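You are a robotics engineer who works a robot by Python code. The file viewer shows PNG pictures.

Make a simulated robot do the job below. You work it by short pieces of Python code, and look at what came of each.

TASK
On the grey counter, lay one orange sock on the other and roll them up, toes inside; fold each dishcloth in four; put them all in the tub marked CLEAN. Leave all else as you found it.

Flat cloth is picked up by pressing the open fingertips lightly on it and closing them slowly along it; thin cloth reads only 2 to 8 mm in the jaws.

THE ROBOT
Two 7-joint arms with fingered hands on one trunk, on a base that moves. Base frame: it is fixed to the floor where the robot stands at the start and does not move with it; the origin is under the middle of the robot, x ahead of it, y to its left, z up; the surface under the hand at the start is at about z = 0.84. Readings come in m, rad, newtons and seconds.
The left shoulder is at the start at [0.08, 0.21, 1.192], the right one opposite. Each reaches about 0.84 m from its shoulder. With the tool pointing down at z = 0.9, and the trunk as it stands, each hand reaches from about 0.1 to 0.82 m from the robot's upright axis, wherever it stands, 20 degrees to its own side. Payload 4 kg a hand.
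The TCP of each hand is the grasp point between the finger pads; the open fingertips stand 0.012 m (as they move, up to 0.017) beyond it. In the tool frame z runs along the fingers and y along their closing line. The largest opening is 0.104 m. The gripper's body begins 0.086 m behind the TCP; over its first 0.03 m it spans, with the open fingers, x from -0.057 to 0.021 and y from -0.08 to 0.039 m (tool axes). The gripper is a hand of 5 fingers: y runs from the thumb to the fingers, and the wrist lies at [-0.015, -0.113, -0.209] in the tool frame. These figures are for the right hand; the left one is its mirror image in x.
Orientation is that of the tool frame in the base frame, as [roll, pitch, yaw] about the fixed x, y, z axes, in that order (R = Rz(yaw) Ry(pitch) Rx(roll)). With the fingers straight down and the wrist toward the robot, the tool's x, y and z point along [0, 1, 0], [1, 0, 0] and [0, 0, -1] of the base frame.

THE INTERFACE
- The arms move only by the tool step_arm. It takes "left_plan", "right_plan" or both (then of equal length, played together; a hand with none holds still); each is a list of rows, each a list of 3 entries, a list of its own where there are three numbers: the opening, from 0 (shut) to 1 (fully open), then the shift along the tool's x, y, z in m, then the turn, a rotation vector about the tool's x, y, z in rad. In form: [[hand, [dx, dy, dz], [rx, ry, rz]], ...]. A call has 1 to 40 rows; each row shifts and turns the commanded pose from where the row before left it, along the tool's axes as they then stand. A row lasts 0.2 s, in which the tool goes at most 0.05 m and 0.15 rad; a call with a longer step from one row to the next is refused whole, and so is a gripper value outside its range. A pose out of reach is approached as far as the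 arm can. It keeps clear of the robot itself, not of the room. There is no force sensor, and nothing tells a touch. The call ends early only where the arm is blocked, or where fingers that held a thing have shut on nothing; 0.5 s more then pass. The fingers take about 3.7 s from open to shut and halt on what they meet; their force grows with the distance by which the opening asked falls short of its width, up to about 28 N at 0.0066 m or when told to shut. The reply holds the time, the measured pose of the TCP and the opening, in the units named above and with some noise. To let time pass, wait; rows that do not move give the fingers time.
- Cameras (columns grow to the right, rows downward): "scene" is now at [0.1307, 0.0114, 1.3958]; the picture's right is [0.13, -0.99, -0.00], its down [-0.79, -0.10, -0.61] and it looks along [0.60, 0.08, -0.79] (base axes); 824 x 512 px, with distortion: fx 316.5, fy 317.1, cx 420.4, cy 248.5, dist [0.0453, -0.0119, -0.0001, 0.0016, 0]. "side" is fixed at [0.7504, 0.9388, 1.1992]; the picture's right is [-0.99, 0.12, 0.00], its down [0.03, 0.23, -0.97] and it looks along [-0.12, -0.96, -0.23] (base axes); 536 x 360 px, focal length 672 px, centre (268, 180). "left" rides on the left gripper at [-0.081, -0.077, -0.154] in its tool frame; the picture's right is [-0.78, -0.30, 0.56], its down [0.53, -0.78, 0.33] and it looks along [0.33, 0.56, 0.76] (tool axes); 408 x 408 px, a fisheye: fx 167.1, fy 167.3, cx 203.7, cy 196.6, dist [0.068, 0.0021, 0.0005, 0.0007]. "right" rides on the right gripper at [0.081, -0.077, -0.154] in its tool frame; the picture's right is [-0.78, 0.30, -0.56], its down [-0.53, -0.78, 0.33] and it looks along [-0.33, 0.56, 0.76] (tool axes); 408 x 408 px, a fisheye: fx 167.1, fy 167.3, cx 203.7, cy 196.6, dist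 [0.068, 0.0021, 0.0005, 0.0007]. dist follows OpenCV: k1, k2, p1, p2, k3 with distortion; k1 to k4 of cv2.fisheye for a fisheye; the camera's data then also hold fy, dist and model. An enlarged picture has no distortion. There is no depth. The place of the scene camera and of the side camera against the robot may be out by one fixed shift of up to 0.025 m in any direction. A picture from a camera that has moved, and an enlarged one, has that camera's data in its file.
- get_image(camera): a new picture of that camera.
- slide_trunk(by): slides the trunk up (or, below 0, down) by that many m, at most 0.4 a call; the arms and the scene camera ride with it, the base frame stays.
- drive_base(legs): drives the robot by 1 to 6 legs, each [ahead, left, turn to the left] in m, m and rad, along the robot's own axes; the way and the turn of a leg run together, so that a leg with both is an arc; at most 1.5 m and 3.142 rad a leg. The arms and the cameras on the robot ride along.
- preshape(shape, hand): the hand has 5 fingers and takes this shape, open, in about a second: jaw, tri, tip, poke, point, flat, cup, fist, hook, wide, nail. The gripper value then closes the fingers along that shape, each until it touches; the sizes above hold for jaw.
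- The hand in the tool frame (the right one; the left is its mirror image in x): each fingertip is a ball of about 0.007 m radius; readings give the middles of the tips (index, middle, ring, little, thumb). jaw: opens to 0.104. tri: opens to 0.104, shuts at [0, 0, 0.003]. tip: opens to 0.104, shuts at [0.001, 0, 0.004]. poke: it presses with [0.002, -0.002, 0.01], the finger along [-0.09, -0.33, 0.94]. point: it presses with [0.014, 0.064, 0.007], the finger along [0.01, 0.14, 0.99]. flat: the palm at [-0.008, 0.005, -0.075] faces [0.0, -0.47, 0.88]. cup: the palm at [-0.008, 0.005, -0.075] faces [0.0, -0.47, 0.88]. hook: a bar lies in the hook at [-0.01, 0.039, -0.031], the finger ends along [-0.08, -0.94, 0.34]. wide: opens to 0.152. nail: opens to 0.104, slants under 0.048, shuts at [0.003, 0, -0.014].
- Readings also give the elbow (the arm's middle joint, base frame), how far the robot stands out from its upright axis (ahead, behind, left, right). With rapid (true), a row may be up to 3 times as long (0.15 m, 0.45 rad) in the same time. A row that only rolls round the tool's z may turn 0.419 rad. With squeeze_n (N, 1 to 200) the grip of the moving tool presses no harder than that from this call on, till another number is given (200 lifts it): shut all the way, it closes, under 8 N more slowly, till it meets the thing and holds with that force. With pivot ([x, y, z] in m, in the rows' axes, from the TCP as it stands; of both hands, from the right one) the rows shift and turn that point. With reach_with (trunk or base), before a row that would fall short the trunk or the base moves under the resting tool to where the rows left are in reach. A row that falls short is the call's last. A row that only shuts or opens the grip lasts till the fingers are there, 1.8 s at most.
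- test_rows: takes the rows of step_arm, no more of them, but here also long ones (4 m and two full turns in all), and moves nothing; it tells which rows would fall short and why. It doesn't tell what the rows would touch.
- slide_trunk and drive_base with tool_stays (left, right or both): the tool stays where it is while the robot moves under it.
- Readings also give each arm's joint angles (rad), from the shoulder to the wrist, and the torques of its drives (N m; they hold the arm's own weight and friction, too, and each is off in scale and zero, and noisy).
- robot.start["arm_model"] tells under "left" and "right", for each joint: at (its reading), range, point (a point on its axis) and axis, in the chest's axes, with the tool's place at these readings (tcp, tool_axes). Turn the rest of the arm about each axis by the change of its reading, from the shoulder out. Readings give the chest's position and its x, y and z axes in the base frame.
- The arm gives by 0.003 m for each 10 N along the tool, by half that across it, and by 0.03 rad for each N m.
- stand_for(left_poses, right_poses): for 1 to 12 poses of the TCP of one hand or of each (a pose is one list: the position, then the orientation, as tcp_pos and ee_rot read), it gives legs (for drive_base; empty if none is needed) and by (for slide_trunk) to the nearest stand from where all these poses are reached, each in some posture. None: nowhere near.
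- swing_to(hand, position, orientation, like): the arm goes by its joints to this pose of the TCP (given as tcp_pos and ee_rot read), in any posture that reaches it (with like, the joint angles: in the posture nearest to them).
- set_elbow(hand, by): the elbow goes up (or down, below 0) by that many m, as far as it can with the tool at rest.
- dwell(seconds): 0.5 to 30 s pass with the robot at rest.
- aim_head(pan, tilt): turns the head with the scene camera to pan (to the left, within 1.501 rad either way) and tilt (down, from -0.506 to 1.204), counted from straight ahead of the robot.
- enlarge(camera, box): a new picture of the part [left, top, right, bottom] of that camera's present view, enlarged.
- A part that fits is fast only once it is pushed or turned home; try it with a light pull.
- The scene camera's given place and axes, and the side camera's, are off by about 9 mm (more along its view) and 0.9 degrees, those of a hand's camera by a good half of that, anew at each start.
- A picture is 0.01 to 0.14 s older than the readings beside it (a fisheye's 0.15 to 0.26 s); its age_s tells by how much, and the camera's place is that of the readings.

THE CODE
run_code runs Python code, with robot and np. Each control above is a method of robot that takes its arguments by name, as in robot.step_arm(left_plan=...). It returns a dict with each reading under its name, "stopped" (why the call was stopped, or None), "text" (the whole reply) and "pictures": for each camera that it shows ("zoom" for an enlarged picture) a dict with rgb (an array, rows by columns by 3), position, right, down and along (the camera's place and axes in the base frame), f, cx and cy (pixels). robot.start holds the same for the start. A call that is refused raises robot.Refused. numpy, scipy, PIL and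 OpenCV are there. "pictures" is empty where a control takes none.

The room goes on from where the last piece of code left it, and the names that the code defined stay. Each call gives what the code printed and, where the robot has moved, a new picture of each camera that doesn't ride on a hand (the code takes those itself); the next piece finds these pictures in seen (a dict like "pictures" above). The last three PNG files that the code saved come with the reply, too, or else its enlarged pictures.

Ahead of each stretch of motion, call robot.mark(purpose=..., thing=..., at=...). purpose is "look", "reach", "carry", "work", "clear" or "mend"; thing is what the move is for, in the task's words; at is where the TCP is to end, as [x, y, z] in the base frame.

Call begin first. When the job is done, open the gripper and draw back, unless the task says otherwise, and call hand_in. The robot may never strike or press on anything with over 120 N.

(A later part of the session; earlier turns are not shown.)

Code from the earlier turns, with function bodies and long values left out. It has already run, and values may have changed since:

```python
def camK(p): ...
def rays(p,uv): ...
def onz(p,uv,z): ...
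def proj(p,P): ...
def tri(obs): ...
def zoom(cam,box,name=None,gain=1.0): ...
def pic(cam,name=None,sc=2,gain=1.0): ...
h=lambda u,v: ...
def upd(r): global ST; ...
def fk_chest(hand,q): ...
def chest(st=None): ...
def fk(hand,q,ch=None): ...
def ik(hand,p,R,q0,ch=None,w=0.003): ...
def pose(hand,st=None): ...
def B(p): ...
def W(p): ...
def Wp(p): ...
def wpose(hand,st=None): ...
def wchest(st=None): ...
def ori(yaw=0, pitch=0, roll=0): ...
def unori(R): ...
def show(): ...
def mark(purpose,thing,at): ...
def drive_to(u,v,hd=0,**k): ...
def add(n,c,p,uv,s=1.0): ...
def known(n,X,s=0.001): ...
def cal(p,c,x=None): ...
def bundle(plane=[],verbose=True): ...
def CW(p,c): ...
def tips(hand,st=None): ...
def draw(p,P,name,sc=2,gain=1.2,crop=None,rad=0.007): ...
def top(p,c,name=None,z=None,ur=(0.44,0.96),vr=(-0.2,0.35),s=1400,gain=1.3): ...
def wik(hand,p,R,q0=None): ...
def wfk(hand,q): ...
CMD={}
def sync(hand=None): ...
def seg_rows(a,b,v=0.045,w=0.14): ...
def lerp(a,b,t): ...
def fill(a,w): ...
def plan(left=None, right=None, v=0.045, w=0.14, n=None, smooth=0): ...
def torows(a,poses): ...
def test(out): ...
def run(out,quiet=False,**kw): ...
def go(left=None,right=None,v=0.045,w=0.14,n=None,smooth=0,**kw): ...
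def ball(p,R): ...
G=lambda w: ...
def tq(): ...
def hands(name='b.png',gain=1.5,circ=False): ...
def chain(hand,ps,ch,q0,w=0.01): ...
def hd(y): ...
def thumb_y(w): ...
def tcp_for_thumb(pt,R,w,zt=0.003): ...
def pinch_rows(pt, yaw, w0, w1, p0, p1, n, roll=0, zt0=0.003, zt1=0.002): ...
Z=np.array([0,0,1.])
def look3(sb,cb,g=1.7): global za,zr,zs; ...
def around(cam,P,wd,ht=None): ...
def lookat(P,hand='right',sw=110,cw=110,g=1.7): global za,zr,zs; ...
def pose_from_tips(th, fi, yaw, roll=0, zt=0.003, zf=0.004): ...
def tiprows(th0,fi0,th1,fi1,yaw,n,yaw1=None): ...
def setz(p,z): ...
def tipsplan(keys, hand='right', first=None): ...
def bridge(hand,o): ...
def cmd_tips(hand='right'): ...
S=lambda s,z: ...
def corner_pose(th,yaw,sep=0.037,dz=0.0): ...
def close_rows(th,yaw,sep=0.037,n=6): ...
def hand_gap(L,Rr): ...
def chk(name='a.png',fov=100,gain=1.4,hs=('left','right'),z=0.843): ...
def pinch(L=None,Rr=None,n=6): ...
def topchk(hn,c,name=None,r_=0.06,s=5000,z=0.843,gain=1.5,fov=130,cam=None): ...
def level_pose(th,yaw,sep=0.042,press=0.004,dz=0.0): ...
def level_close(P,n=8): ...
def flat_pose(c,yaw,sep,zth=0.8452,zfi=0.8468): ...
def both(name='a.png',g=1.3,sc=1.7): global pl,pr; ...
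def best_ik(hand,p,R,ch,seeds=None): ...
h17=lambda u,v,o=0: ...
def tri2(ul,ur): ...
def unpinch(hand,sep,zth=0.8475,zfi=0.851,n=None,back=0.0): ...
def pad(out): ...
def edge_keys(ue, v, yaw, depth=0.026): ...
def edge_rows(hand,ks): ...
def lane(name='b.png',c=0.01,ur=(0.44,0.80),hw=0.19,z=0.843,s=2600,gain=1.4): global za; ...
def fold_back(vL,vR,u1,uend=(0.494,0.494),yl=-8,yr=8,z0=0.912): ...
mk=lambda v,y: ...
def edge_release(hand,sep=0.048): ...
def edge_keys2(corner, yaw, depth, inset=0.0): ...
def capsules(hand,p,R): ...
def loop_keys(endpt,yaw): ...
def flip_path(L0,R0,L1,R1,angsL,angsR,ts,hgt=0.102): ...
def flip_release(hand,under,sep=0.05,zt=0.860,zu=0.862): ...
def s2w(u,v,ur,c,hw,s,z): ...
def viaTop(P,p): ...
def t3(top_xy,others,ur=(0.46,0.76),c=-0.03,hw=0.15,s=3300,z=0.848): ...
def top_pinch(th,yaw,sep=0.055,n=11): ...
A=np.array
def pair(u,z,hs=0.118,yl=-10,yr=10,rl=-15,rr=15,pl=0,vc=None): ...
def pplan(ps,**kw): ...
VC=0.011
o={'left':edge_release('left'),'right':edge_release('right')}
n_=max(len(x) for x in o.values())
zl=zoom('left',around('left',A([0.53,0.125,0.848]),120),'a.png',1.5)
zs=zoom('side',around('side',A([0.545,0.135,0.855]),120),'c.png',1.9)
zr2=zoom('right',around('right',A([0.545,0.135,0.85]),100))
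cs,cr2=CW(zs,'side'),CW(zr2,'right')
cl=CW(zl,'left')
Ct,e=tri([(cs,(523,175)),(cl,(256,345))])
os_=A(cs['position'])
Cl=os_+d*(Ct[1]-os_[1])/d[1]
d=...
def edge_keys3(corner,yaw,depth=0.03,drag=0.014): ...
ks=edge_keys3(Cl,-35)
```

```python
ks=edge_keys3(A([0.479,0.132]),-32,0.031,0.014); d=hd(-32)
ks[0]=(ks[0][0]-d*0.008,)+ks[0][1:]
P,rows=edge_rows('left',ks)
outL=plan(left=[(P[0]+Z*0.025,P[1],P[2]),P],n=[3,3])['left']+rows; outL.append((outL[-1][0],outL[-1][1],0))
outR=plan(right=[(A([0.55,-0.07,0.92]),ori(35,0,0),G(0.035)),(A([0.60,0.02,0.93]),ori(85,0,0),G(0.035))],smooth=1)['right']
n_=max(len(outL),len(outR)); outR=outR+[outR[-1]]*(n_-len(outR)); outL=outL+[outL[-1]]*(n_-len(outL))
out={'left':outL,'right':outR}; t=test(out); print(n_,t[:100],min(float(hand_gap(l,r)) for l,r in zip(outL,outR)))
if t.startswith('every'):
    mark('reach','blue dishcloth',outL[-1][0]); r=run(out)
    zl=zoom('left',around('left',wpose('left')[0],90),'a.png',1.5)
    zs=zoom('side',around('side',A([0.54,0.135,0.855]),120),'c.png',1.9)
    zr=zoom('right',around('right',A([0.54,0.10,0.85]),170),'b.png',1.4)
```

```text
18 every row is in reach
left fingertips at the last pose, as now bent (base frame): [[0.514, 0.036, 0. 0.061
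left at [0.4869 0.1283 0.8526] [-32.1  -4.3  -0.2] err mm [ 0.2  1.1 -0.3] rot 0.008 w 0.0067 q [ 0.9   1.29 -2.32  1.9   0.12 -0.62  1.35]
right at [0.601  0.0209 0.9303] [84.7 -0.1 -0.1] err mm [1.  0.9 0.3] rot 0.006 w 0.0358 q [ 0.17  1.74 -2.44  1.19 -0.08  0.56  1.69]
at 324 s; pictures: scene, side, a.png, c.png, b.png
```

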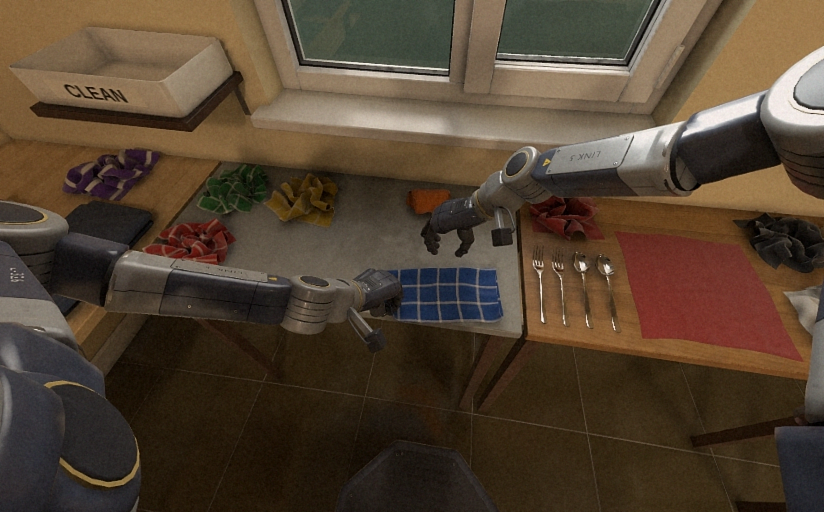

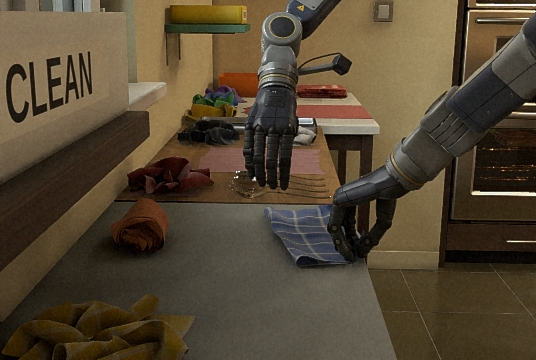

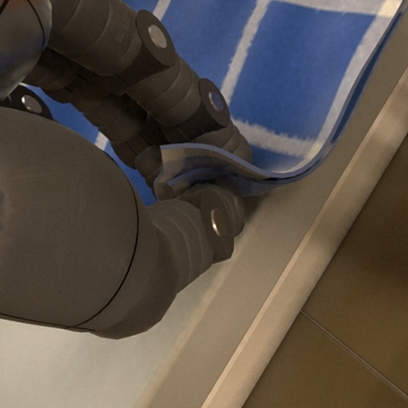

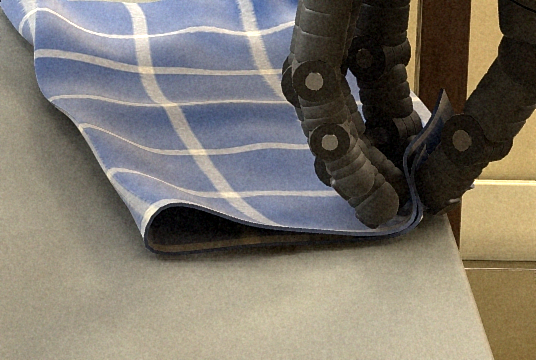

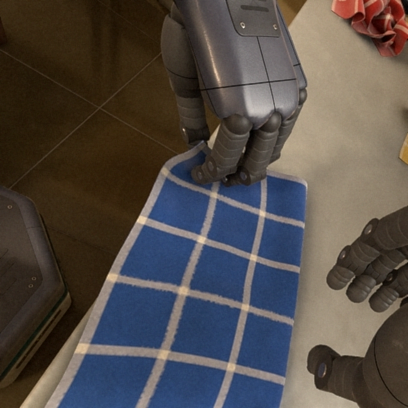

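```python
cr,cs=CW(zr,'right'),CW(zs,'side')
print('loop end',tri([(cr,(306,183)),(cs,(150,213))]))
top(zr,'right','b.png',z=0.85,ur=(0.46,0.64),vr=(0.0,0.2),s=4000,gain=1.4)
lane('a.png',c=VC,ur=(0.44,0.70),z=0.846)
```

```text
loop end (array([0.5786, 0.1704, 0.8577]), [0.0002, 0.0002])
at 324 s; pictures: b.png, a.png
```

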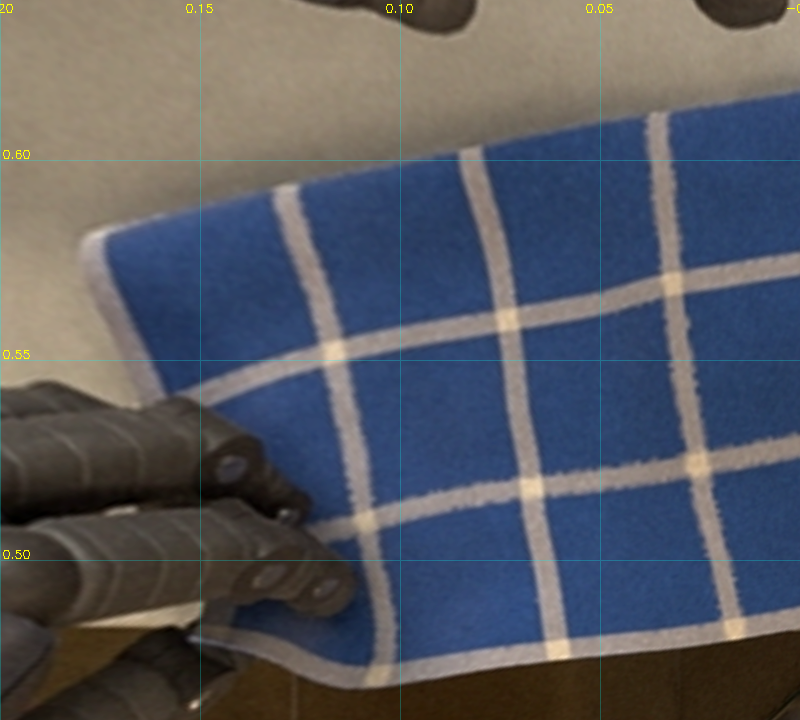

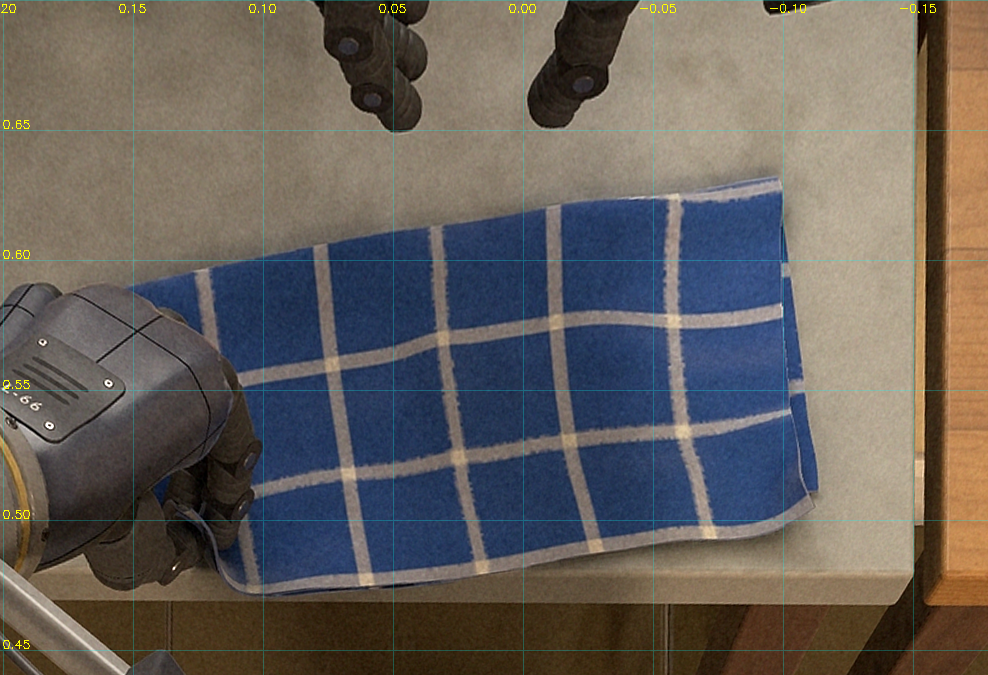

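```python
ks=loop_keys(A([0.568,0.166,0]),100); P,rows=edge_rows('right',ks)
Lp=(CMD['left'][0]+A([0.001,0,0.003]),ori(-35,-14,14),0)
out=plan(left=[Lp,Lp],right=[(P[0]+Z*0.03,P[1],P[2]),P],n=[4,3],smooth=0)
t=test(out); print(t[:100],[float(hand_gap(l,r)) for l,r in zip(out['left'],out['right'])],hand_gap(Lp,rows[-1]))
```

```text
every row is in reach
left fingertips at the last pose, as now bent (base frame): [[0.505, 0.045, 0. [0.061, 0.033, 0.013, 0.022, 0.021, 0.022, 0.023] 0.017
at 324 s; pictures: scene, side
```

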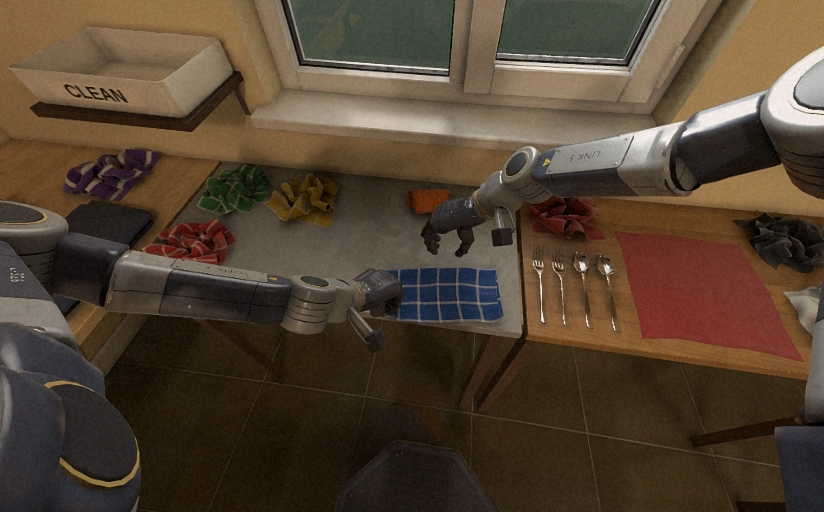

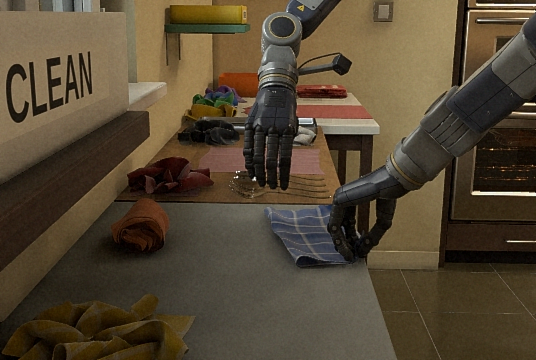

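```python
Lp=(CMD['left'][0]+A([0.001,0,0.003]),ori(-35,-16,14),0)
out=plan(left=[Lp,Lp,Lp],right=[(P[0]+A([0.018,-0.05,0.055]),P[1],P[2]),(P[0]+Z*0.025,P[1],P[2]),P],n=[3,2,3],smooth=1)
print([float(hand_gap(l,r)) for l,r in zip(out['left'],out['right'])])
mark('reach','blue dishcloth',rows[-1][0]); r=run(out,quiet=True)
if not r['stopped']:
    r=run({'right':rows+[(rows[-1][0],rows[-1][1],0)]},squeeze_n=7)
zs=zoom('side',around('side',A([0.55,0.15,0.86]),110),'c.png',2.0)
zr=zoom('right',around('right',wpose('right')[0],90),'b.png',1.5)
zl=zoom('left',around('left',A([0.54,0.14,0.855]),130),'a.png',1.5)
```

```text
[0.068, 0.047, 0.029, 0.018, 0.022, 0.024, 0.024, 0.025]
right at [0.573  0.1457 0.8526] [100.1  -0.   -0.2] err mm [1.  2.4 1.1] rot 0.005 w 0.003 q [-0.16  1.38 -2.21  0.74 -0.42  0.73  1.72]
at 329 s; pictures: scene, side, c.png, b.png, a.png
```

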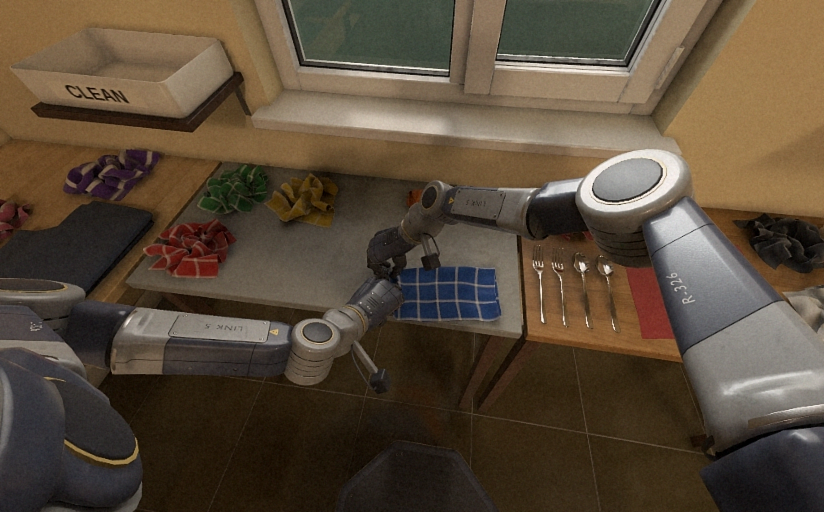

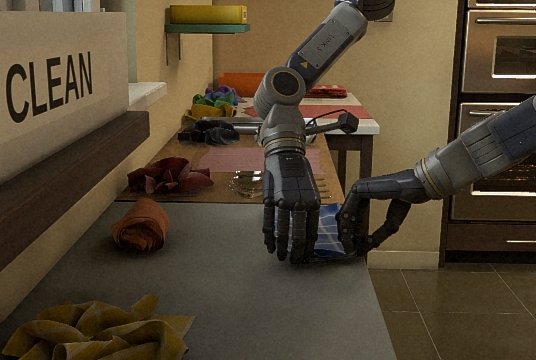

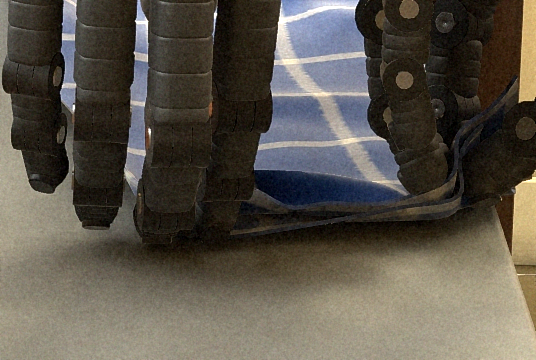

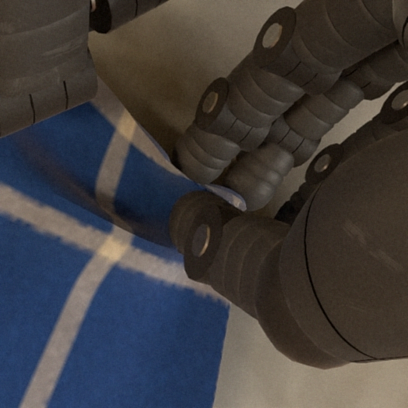

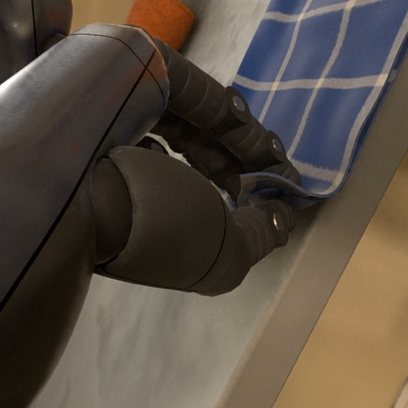

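```python
aL=[(-35,-16,14),(-52,-10,12),(-72,0,10),(-92,12,6),(-112,22,0)]; aR=[(100,0,0),(102,-3,0),(104,-10,0),(106,-16,0),(108,-22,0)]
L0,R0=CMD['left'][0].copy(),CMD['right'][0].copy()
L1=A([0.519,-0.088,0.868]); R1=A([0.607,-0.075,0.868])
ts=np.linspace(0,0.93,17)[1:]
o=flip_path(L0,R0,L1,R1,aL,aR,ts); out=plan(left=o['left'],right=o['right'])
t=test(out); print(len(out['left']),t[:100],min(float(hand_gap(l,r)) for l,r in zip(out['left'],out['right'])))
if t.startswith('every'):
    mark('work','blue dishcloth',R1); r=run(out)
    both('b.png'); lane('a.png',c=-0.03,ur=(0.44,0.70),hw=0.14,z=0.846,s=3200)
    zs=zoom('side',around('side',A([0.56,-0.03,0.865]),130),'c.png',2.0)
```

```text
16 every row is in reach
left fingertips at the last pose, as now bent (base frame): [[0.492, -0.162, 0 0.017
left at [ 0.5192 -0.0851  0.8907] [-106.3   19.     2. ] err mm [0.6 0.3 0.6] rot 0.006 w 0.0037 q [-0.04  1.25 -1.63  1.11  1.49 -1.12 -0.74]
right at [ 0.6081 -0.0728  0.8892] [107.5 -20.4   0.1] err mm [ 1.5 -0.4 -0.9] rot 0.003 w 0.0 q [ 0.36  1.27 -2.01  0.56 -0.34  1.38  1.11]
at 335 s; pictures: scene, side, b.png, a.png, c.png
```

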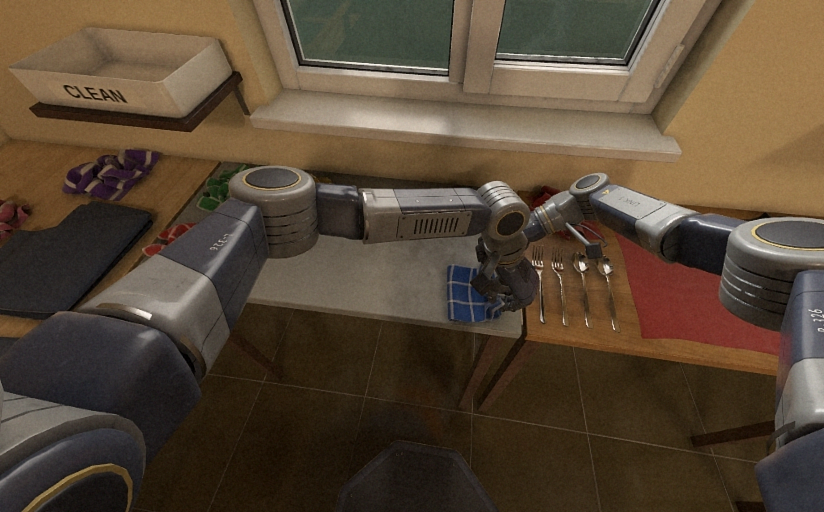

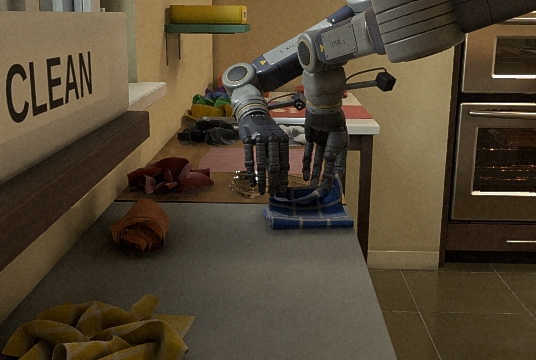

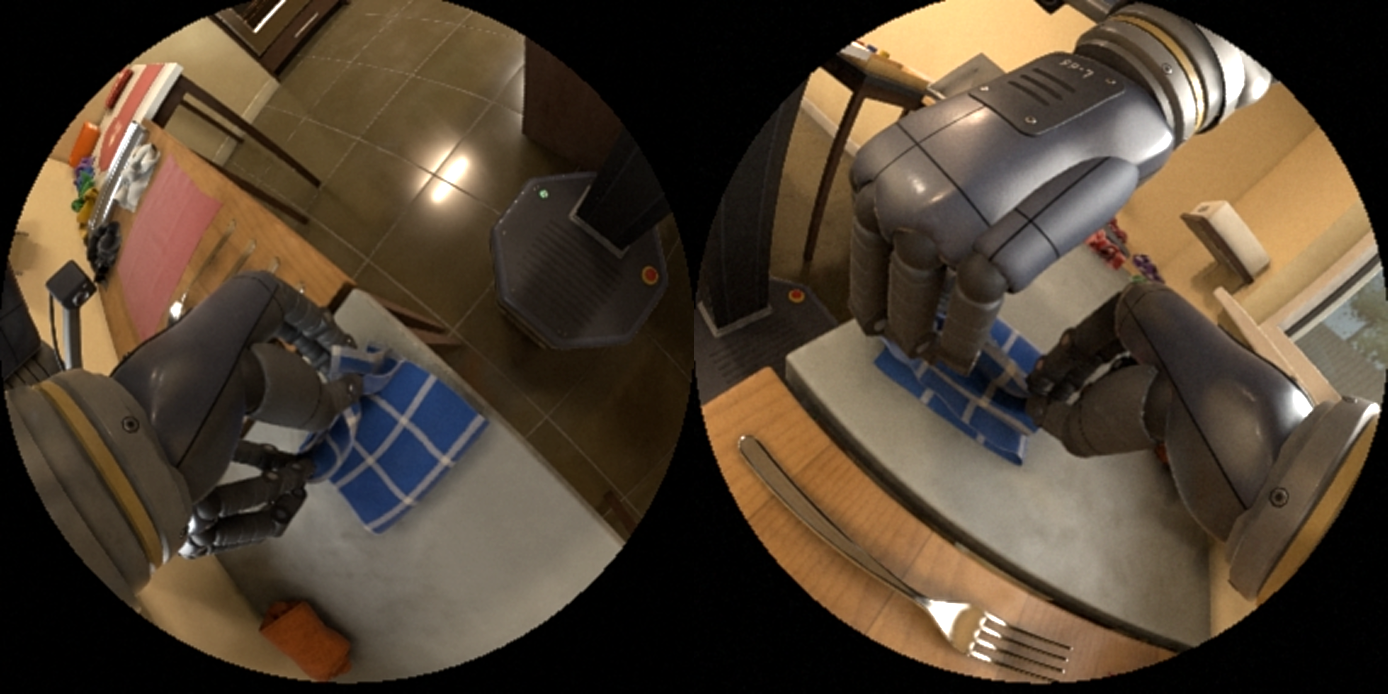

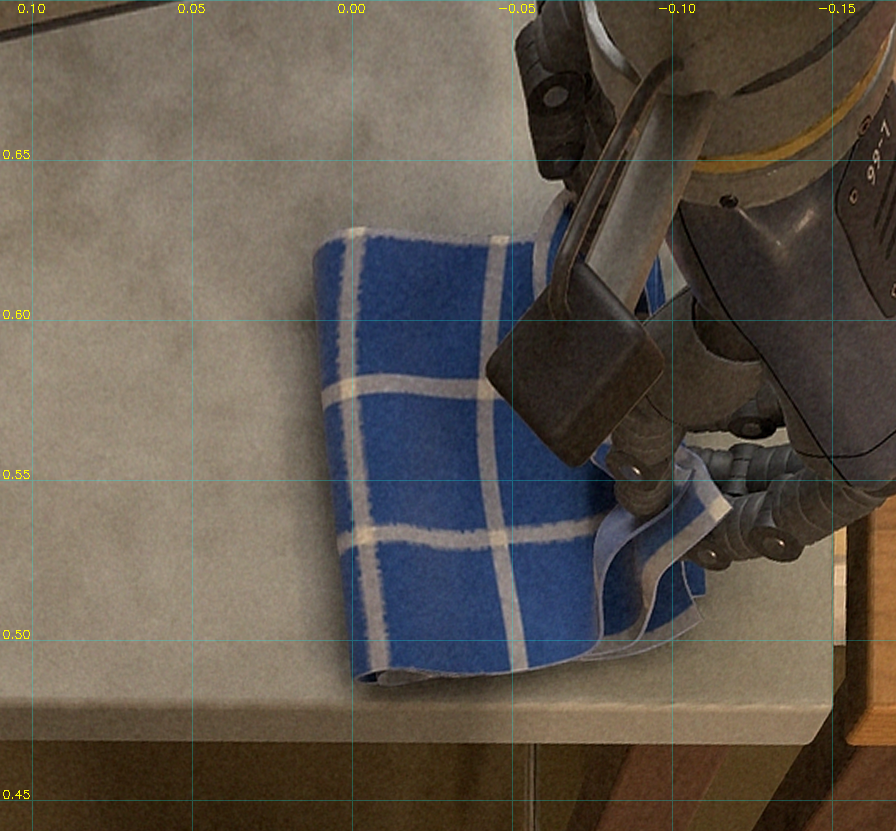

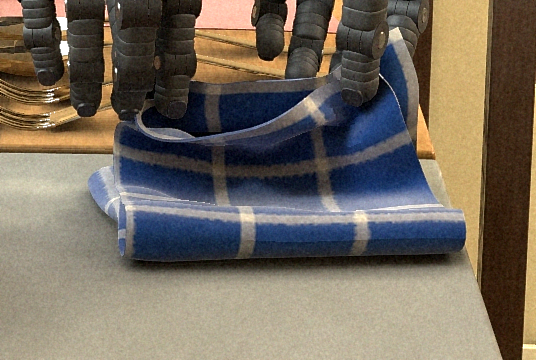

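```python
r=go(left=[(A([0.519,-0.083,0.868]),ori(-110,24,0),0)],right=[(A([0.607,-0.069,0.868]),ori(106,-24,0),0)],n=[4])
both('b.png'); lane('a.png',c=-0.03,ur=(0.44,0.70),hw=0.14,z=0.85,s=3200)
zr=zoom('right',around('right',A([0.56,-0.09,0.855]),110),'c.png',1.6)
```

```text
left at [ 0.5193 -0.0832  0.8687] [-110.1   24.1    0.3] err mm [ 0.3 -0.2  0.7] rot 0.007 w 0.0037 q [-0.14  1.23 -1.64  1.    1.48 -1.16 -0.8 ]
right at [ 0.6088 -0.0688  0.8681] [106.  -24.1  -0.3] err mm [1.8 0.2 0.1] rot 0.006 w 0.0 q [ 0.32  1.18 -1.97  0.43 -0.31  1.44  1.04]
at 337 s; pictures: scene, side, b.png, a.png, c.png
```

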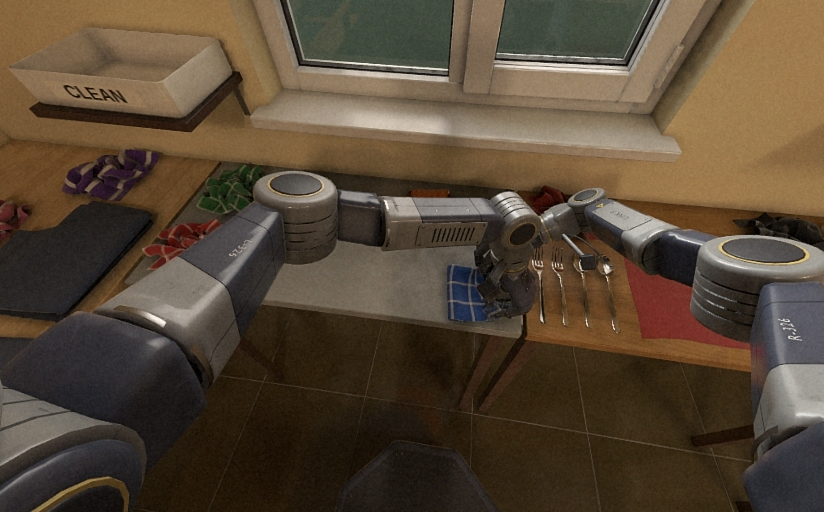

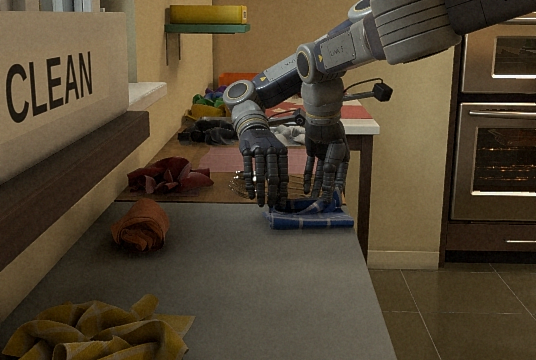

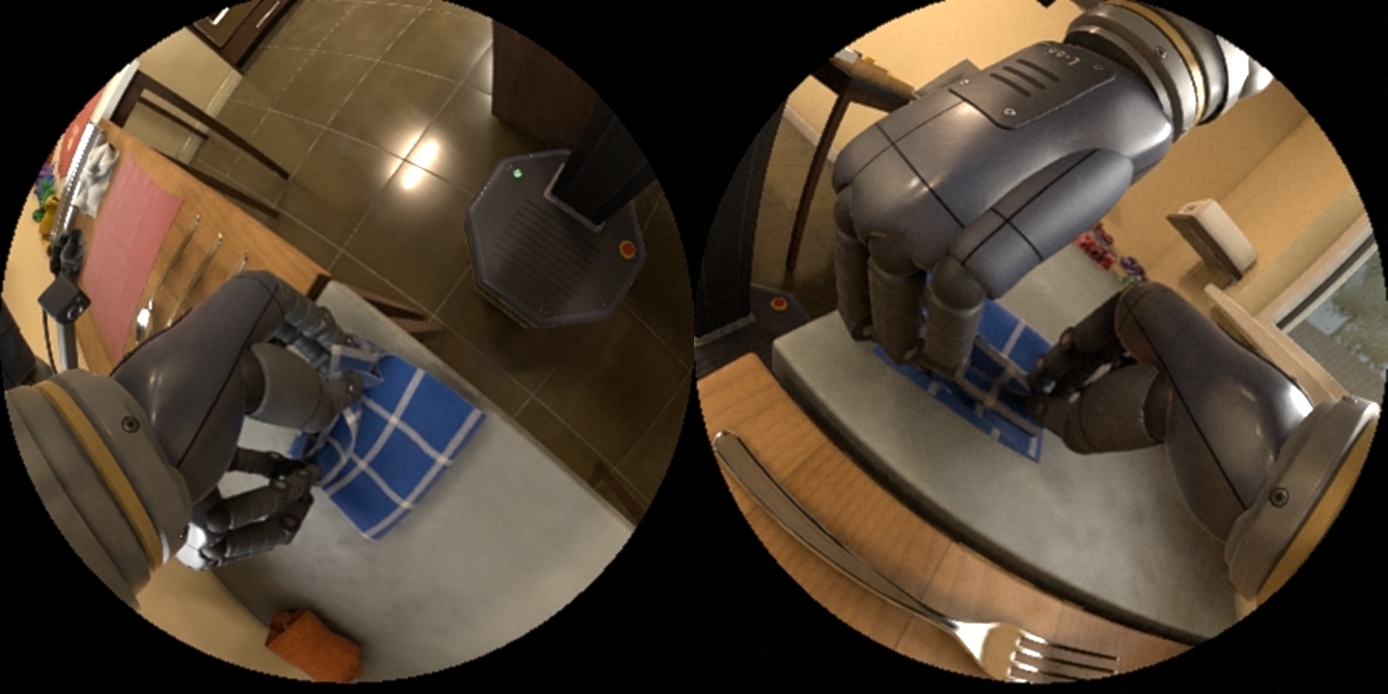

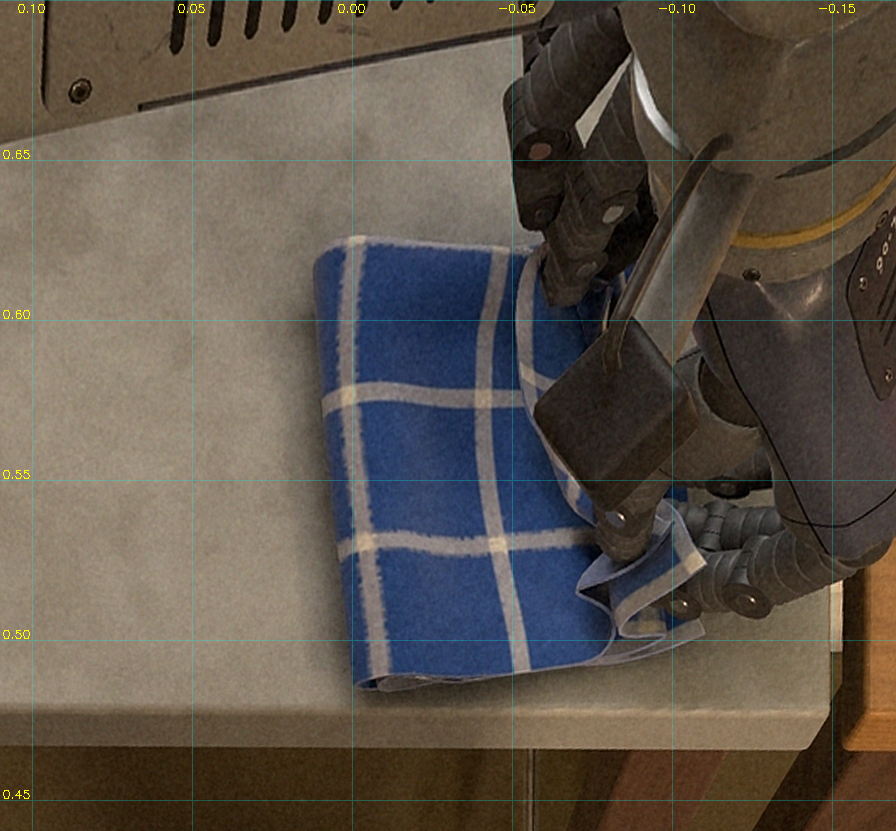

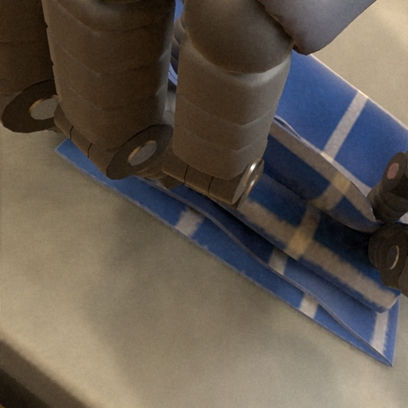

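```python
ax=hd(99)
def pr_(x,z,yl,pl,pr,rl=4):
    # x: distance from the landing point back along the packet's long axis
    return (setz(L1+ax*x,z),ori(yl,pl,rl),0),(setz(R1+ax*x,z),ori(105,pr,0),0)
up=[pr_(0.03,0.915,-104,16,-16),pr_(0.075,0.953,-96,8,-10),pr_(0.115,0.960,-92,4,-6,6)]
dn=[pr_(0.075,0.938,-98,14,-16),pr_(0.04,0.908,-104,24,-26,2),pr_(0.018,0.886,-108,30,-32,0)]
out=pplan(up+dn,n=[3,3,2,3,3,2]); t=test(out); print(t[:100],min(float(hand_gap(l,r)) for l,r in zip(out['left'],out['right'])))
if t.startswith('every'):
    mark('mend','blue dishcloth',R1); r=run(out)
    both('b.png'); lane('a.png',c=-0.03,ur=(0.44,0.70),hw=0.14,z=0.85,s=3200)
    zs=zoom('side',around('side',A([0.56,-0.03,0.865]),130),'c.png',2.0)
```

```text
every row is in reach
left fingertips at the last pose, as now bent (base frame): [[0.492, -0.146, 0 0.023
left at [ 0.5161 -0.0708  0.886 ] [-108.    30.3   -0.1] err mm [-0.  -0.5  0. ] rot 0.005 w 0.0037 q [-0.16  1.3  -1.69  1.04  1.46 -1.24 -0.67]
right at [ 0.6067 -0.0568  0.8854] [105.  -32.2  -0.3] err mm [ 2.5  0.4 -0.6] rot 0.006 w 0.0 q [ 0.3   1.15 -1.91  0.36 -0.24  1.53  1.02]
at 341 s; pictures: scene, side, b.png, a.png, c.png
```

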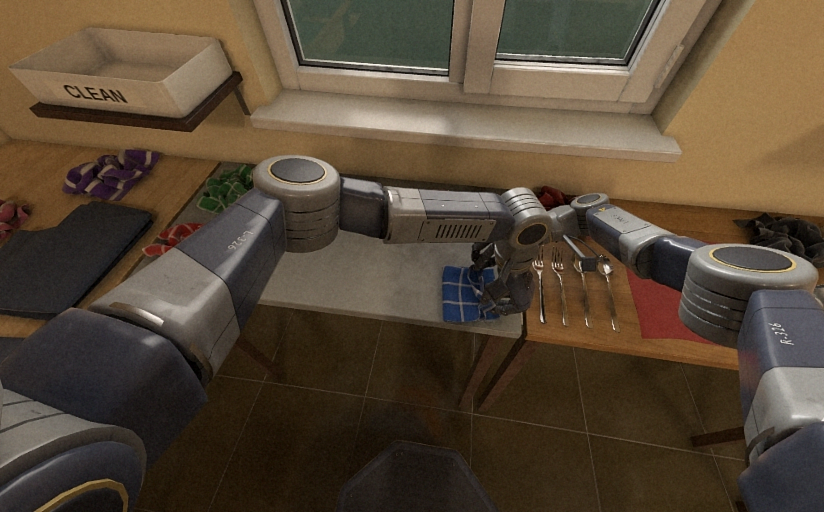

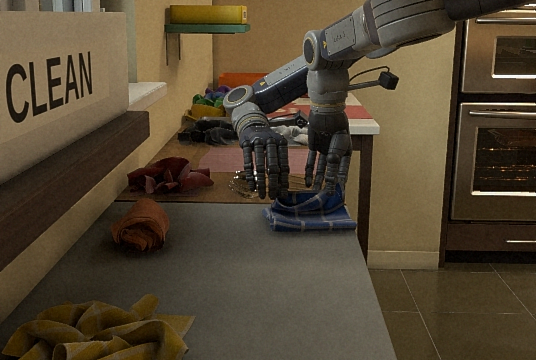

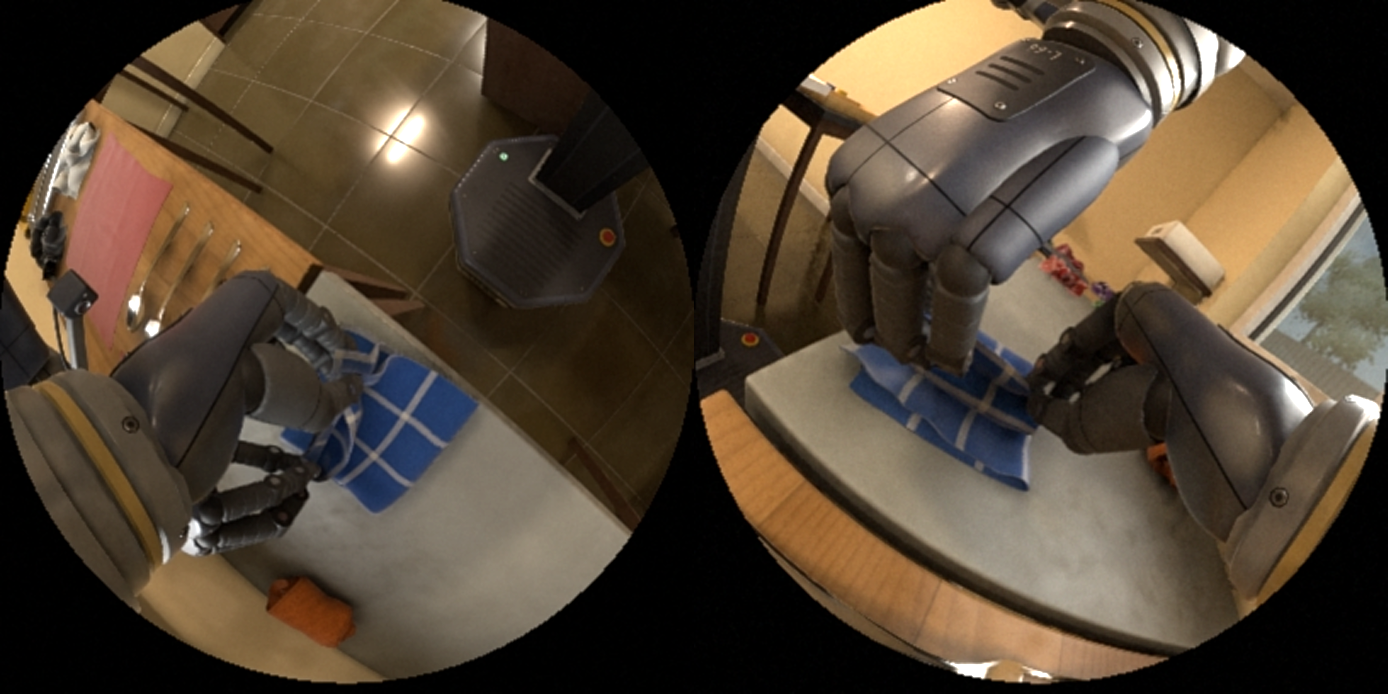

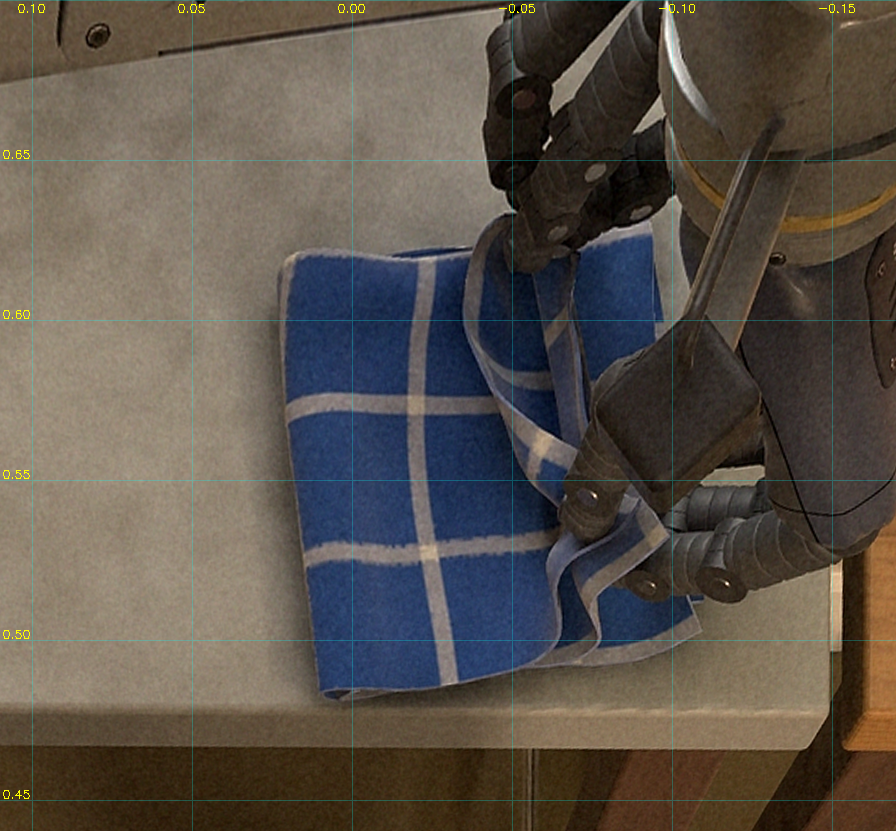

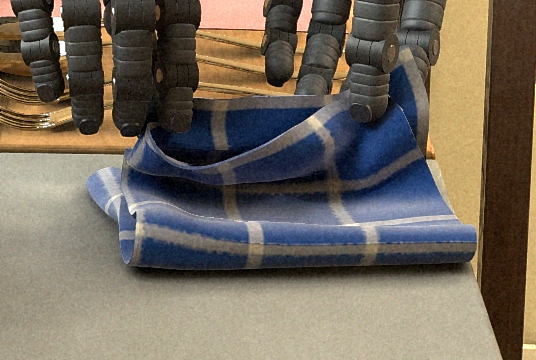

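```python
r=go(left=[(A([0.514,-0.092,0.868]),ori(-106,30,0),0)],right=[(A([0.609,-0.079,0.868]),ori(103,-30,0),0)],n=[4])
both('b.png'); lane('a.png',c=-0.03,ur=(0.44,0.70),hw=0.14,z=0.85,s=3200)
zl=zoom('left',around('left',A([0.56,-0.07,0.86]),120),'c.png',1.6)
print(tips('left').round(3),tips('right').round(3))
```

```text
left at [ 0.5167 -0.0918  0.8679] [-105.7   30.1    0.4] err mm [ 2.7  0.2 -0.1] rot 0.007 w 0.0014 q [-0.24  1.26 -1.67  0.92  1.45 -1.2  -0.66]
right at [ 0.6108 -0.0788  0.8679] [103.5 -30.2   0. ] err mm [ 1.8  0.2 -0.1] rot 0.009 w 0.0 q [ 0.3   1.12 -1.92  0.27 -0.26  1.56  1.  ]
[[ 0.509 -0.094  0.86 ]
 [ 0.526 -0.1    0.862]
 [ 0.543 -0.102  0.866]
 [ 0.555 -0.113  0.877]
 [ 0.519 -0.089  0.868]] [[ 0.602 -0.072  0.867]
 [ 0.621 -0.073  0.866]
 [ 0.638 -0.071  0.867]
 [ 0.653 -0.073  0.879]
 [ 0.611 -0.082  0.863]]
at 342 s; pictures: scene, side, b.png, a.png, c.png
```

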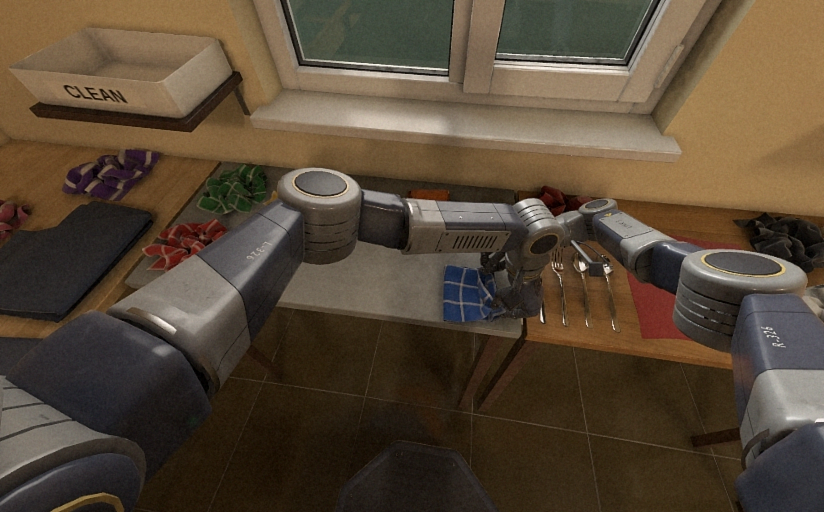

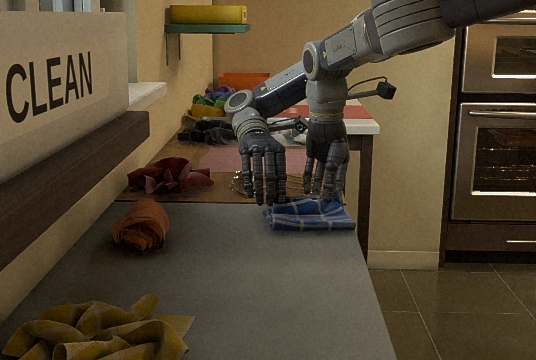

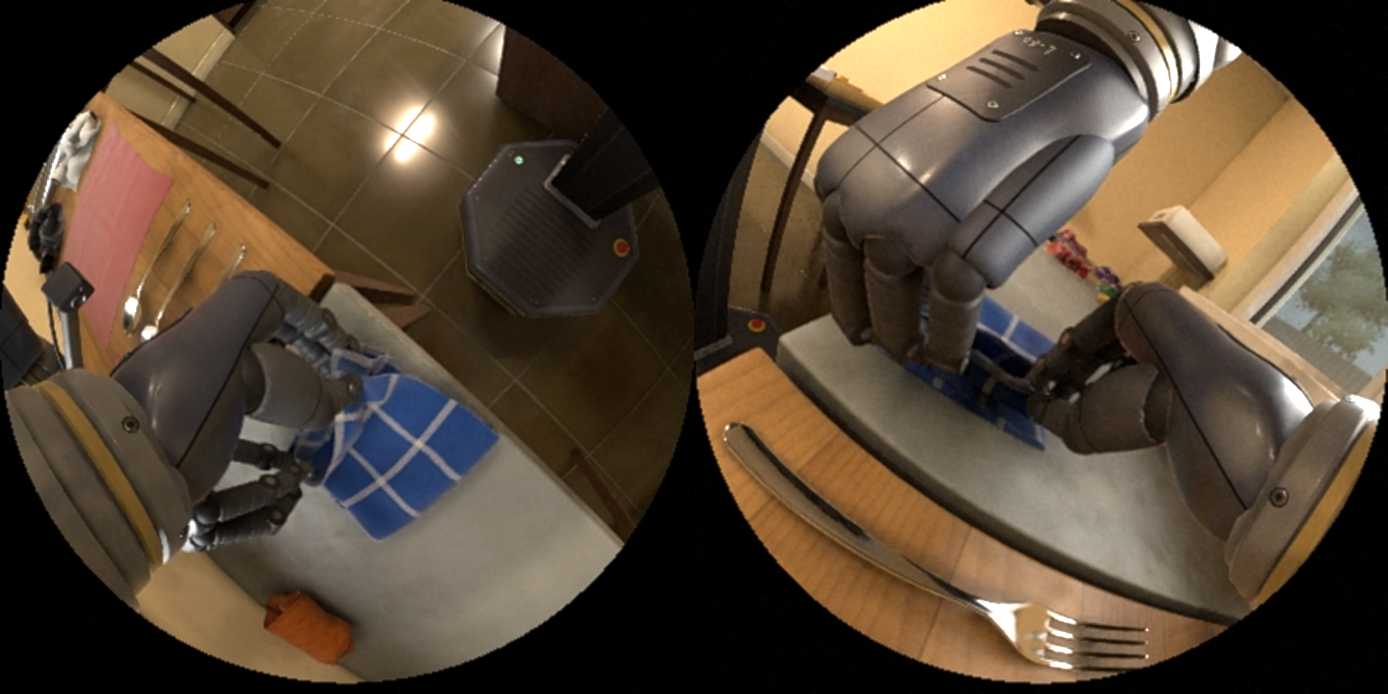

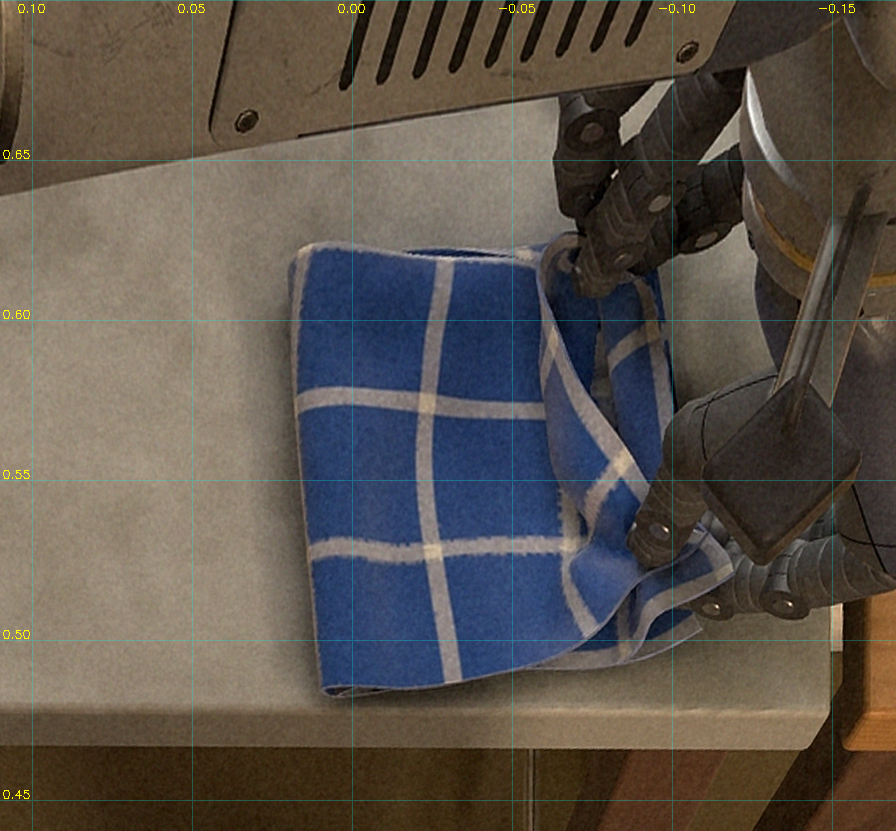

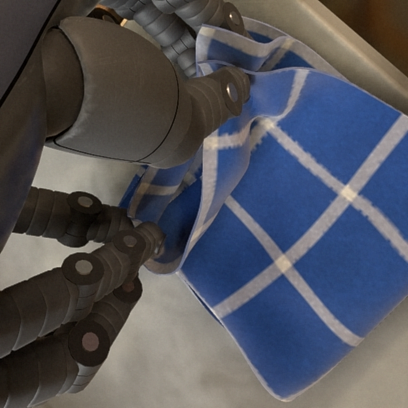

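```python
th,fi=cmd_tips('right'); d=hd(103)
k=[(th,fi,103,0),(setz(fi-d*0.028,0.864),setz(fi,0.868),103,3),(setz(fi-d*0.052,0.866),setz(fi-d*0.016,0.869),103,4),(setz(fi-d*0.072,0.872),setz(fi-d*0.036,0.874),103,3),(setz(fi-d*0.078,0.90),setz(fi-d*0.042,0.902),103,3)]
o=bridge('right',tipsplan(k)); print(len(o),test({'right':o})[:80],min(float(hand_gap(CMD['left'],x)) for x in o), o[-1][0])
mark('clear','blue dishcloth',o[-1][0]); r=run({'right':o})
lane('a.png',c=-0.03,ur=(0.44,0.70),hw=0.14,z=0.85,s=3200)
zl=zoom('left',around('left',A([0.56,-0.07,0.86]),120),'c.png',1.6)
zr=zoom('right',around('right',A([0.57,-0.08,0.86]),120),'b.png',1.6)
```

```text
14 every row is in reach
right fingertips at the last pose, as now bent (base frame 0.033 [ 0.6204 -0.1286  0.9045]
right at [ 0.6223 -0.1282  0.9047] [103.1  -5.   -0. ] err mm [1.8 0.3 0.2] rot 0.005 w 0.02 q [ 0.47  1.46 -2.14  0.8  -0.43  1.18  1.27]
at 345 s; pictures: scene, side, a.png, c.png, b.png
```

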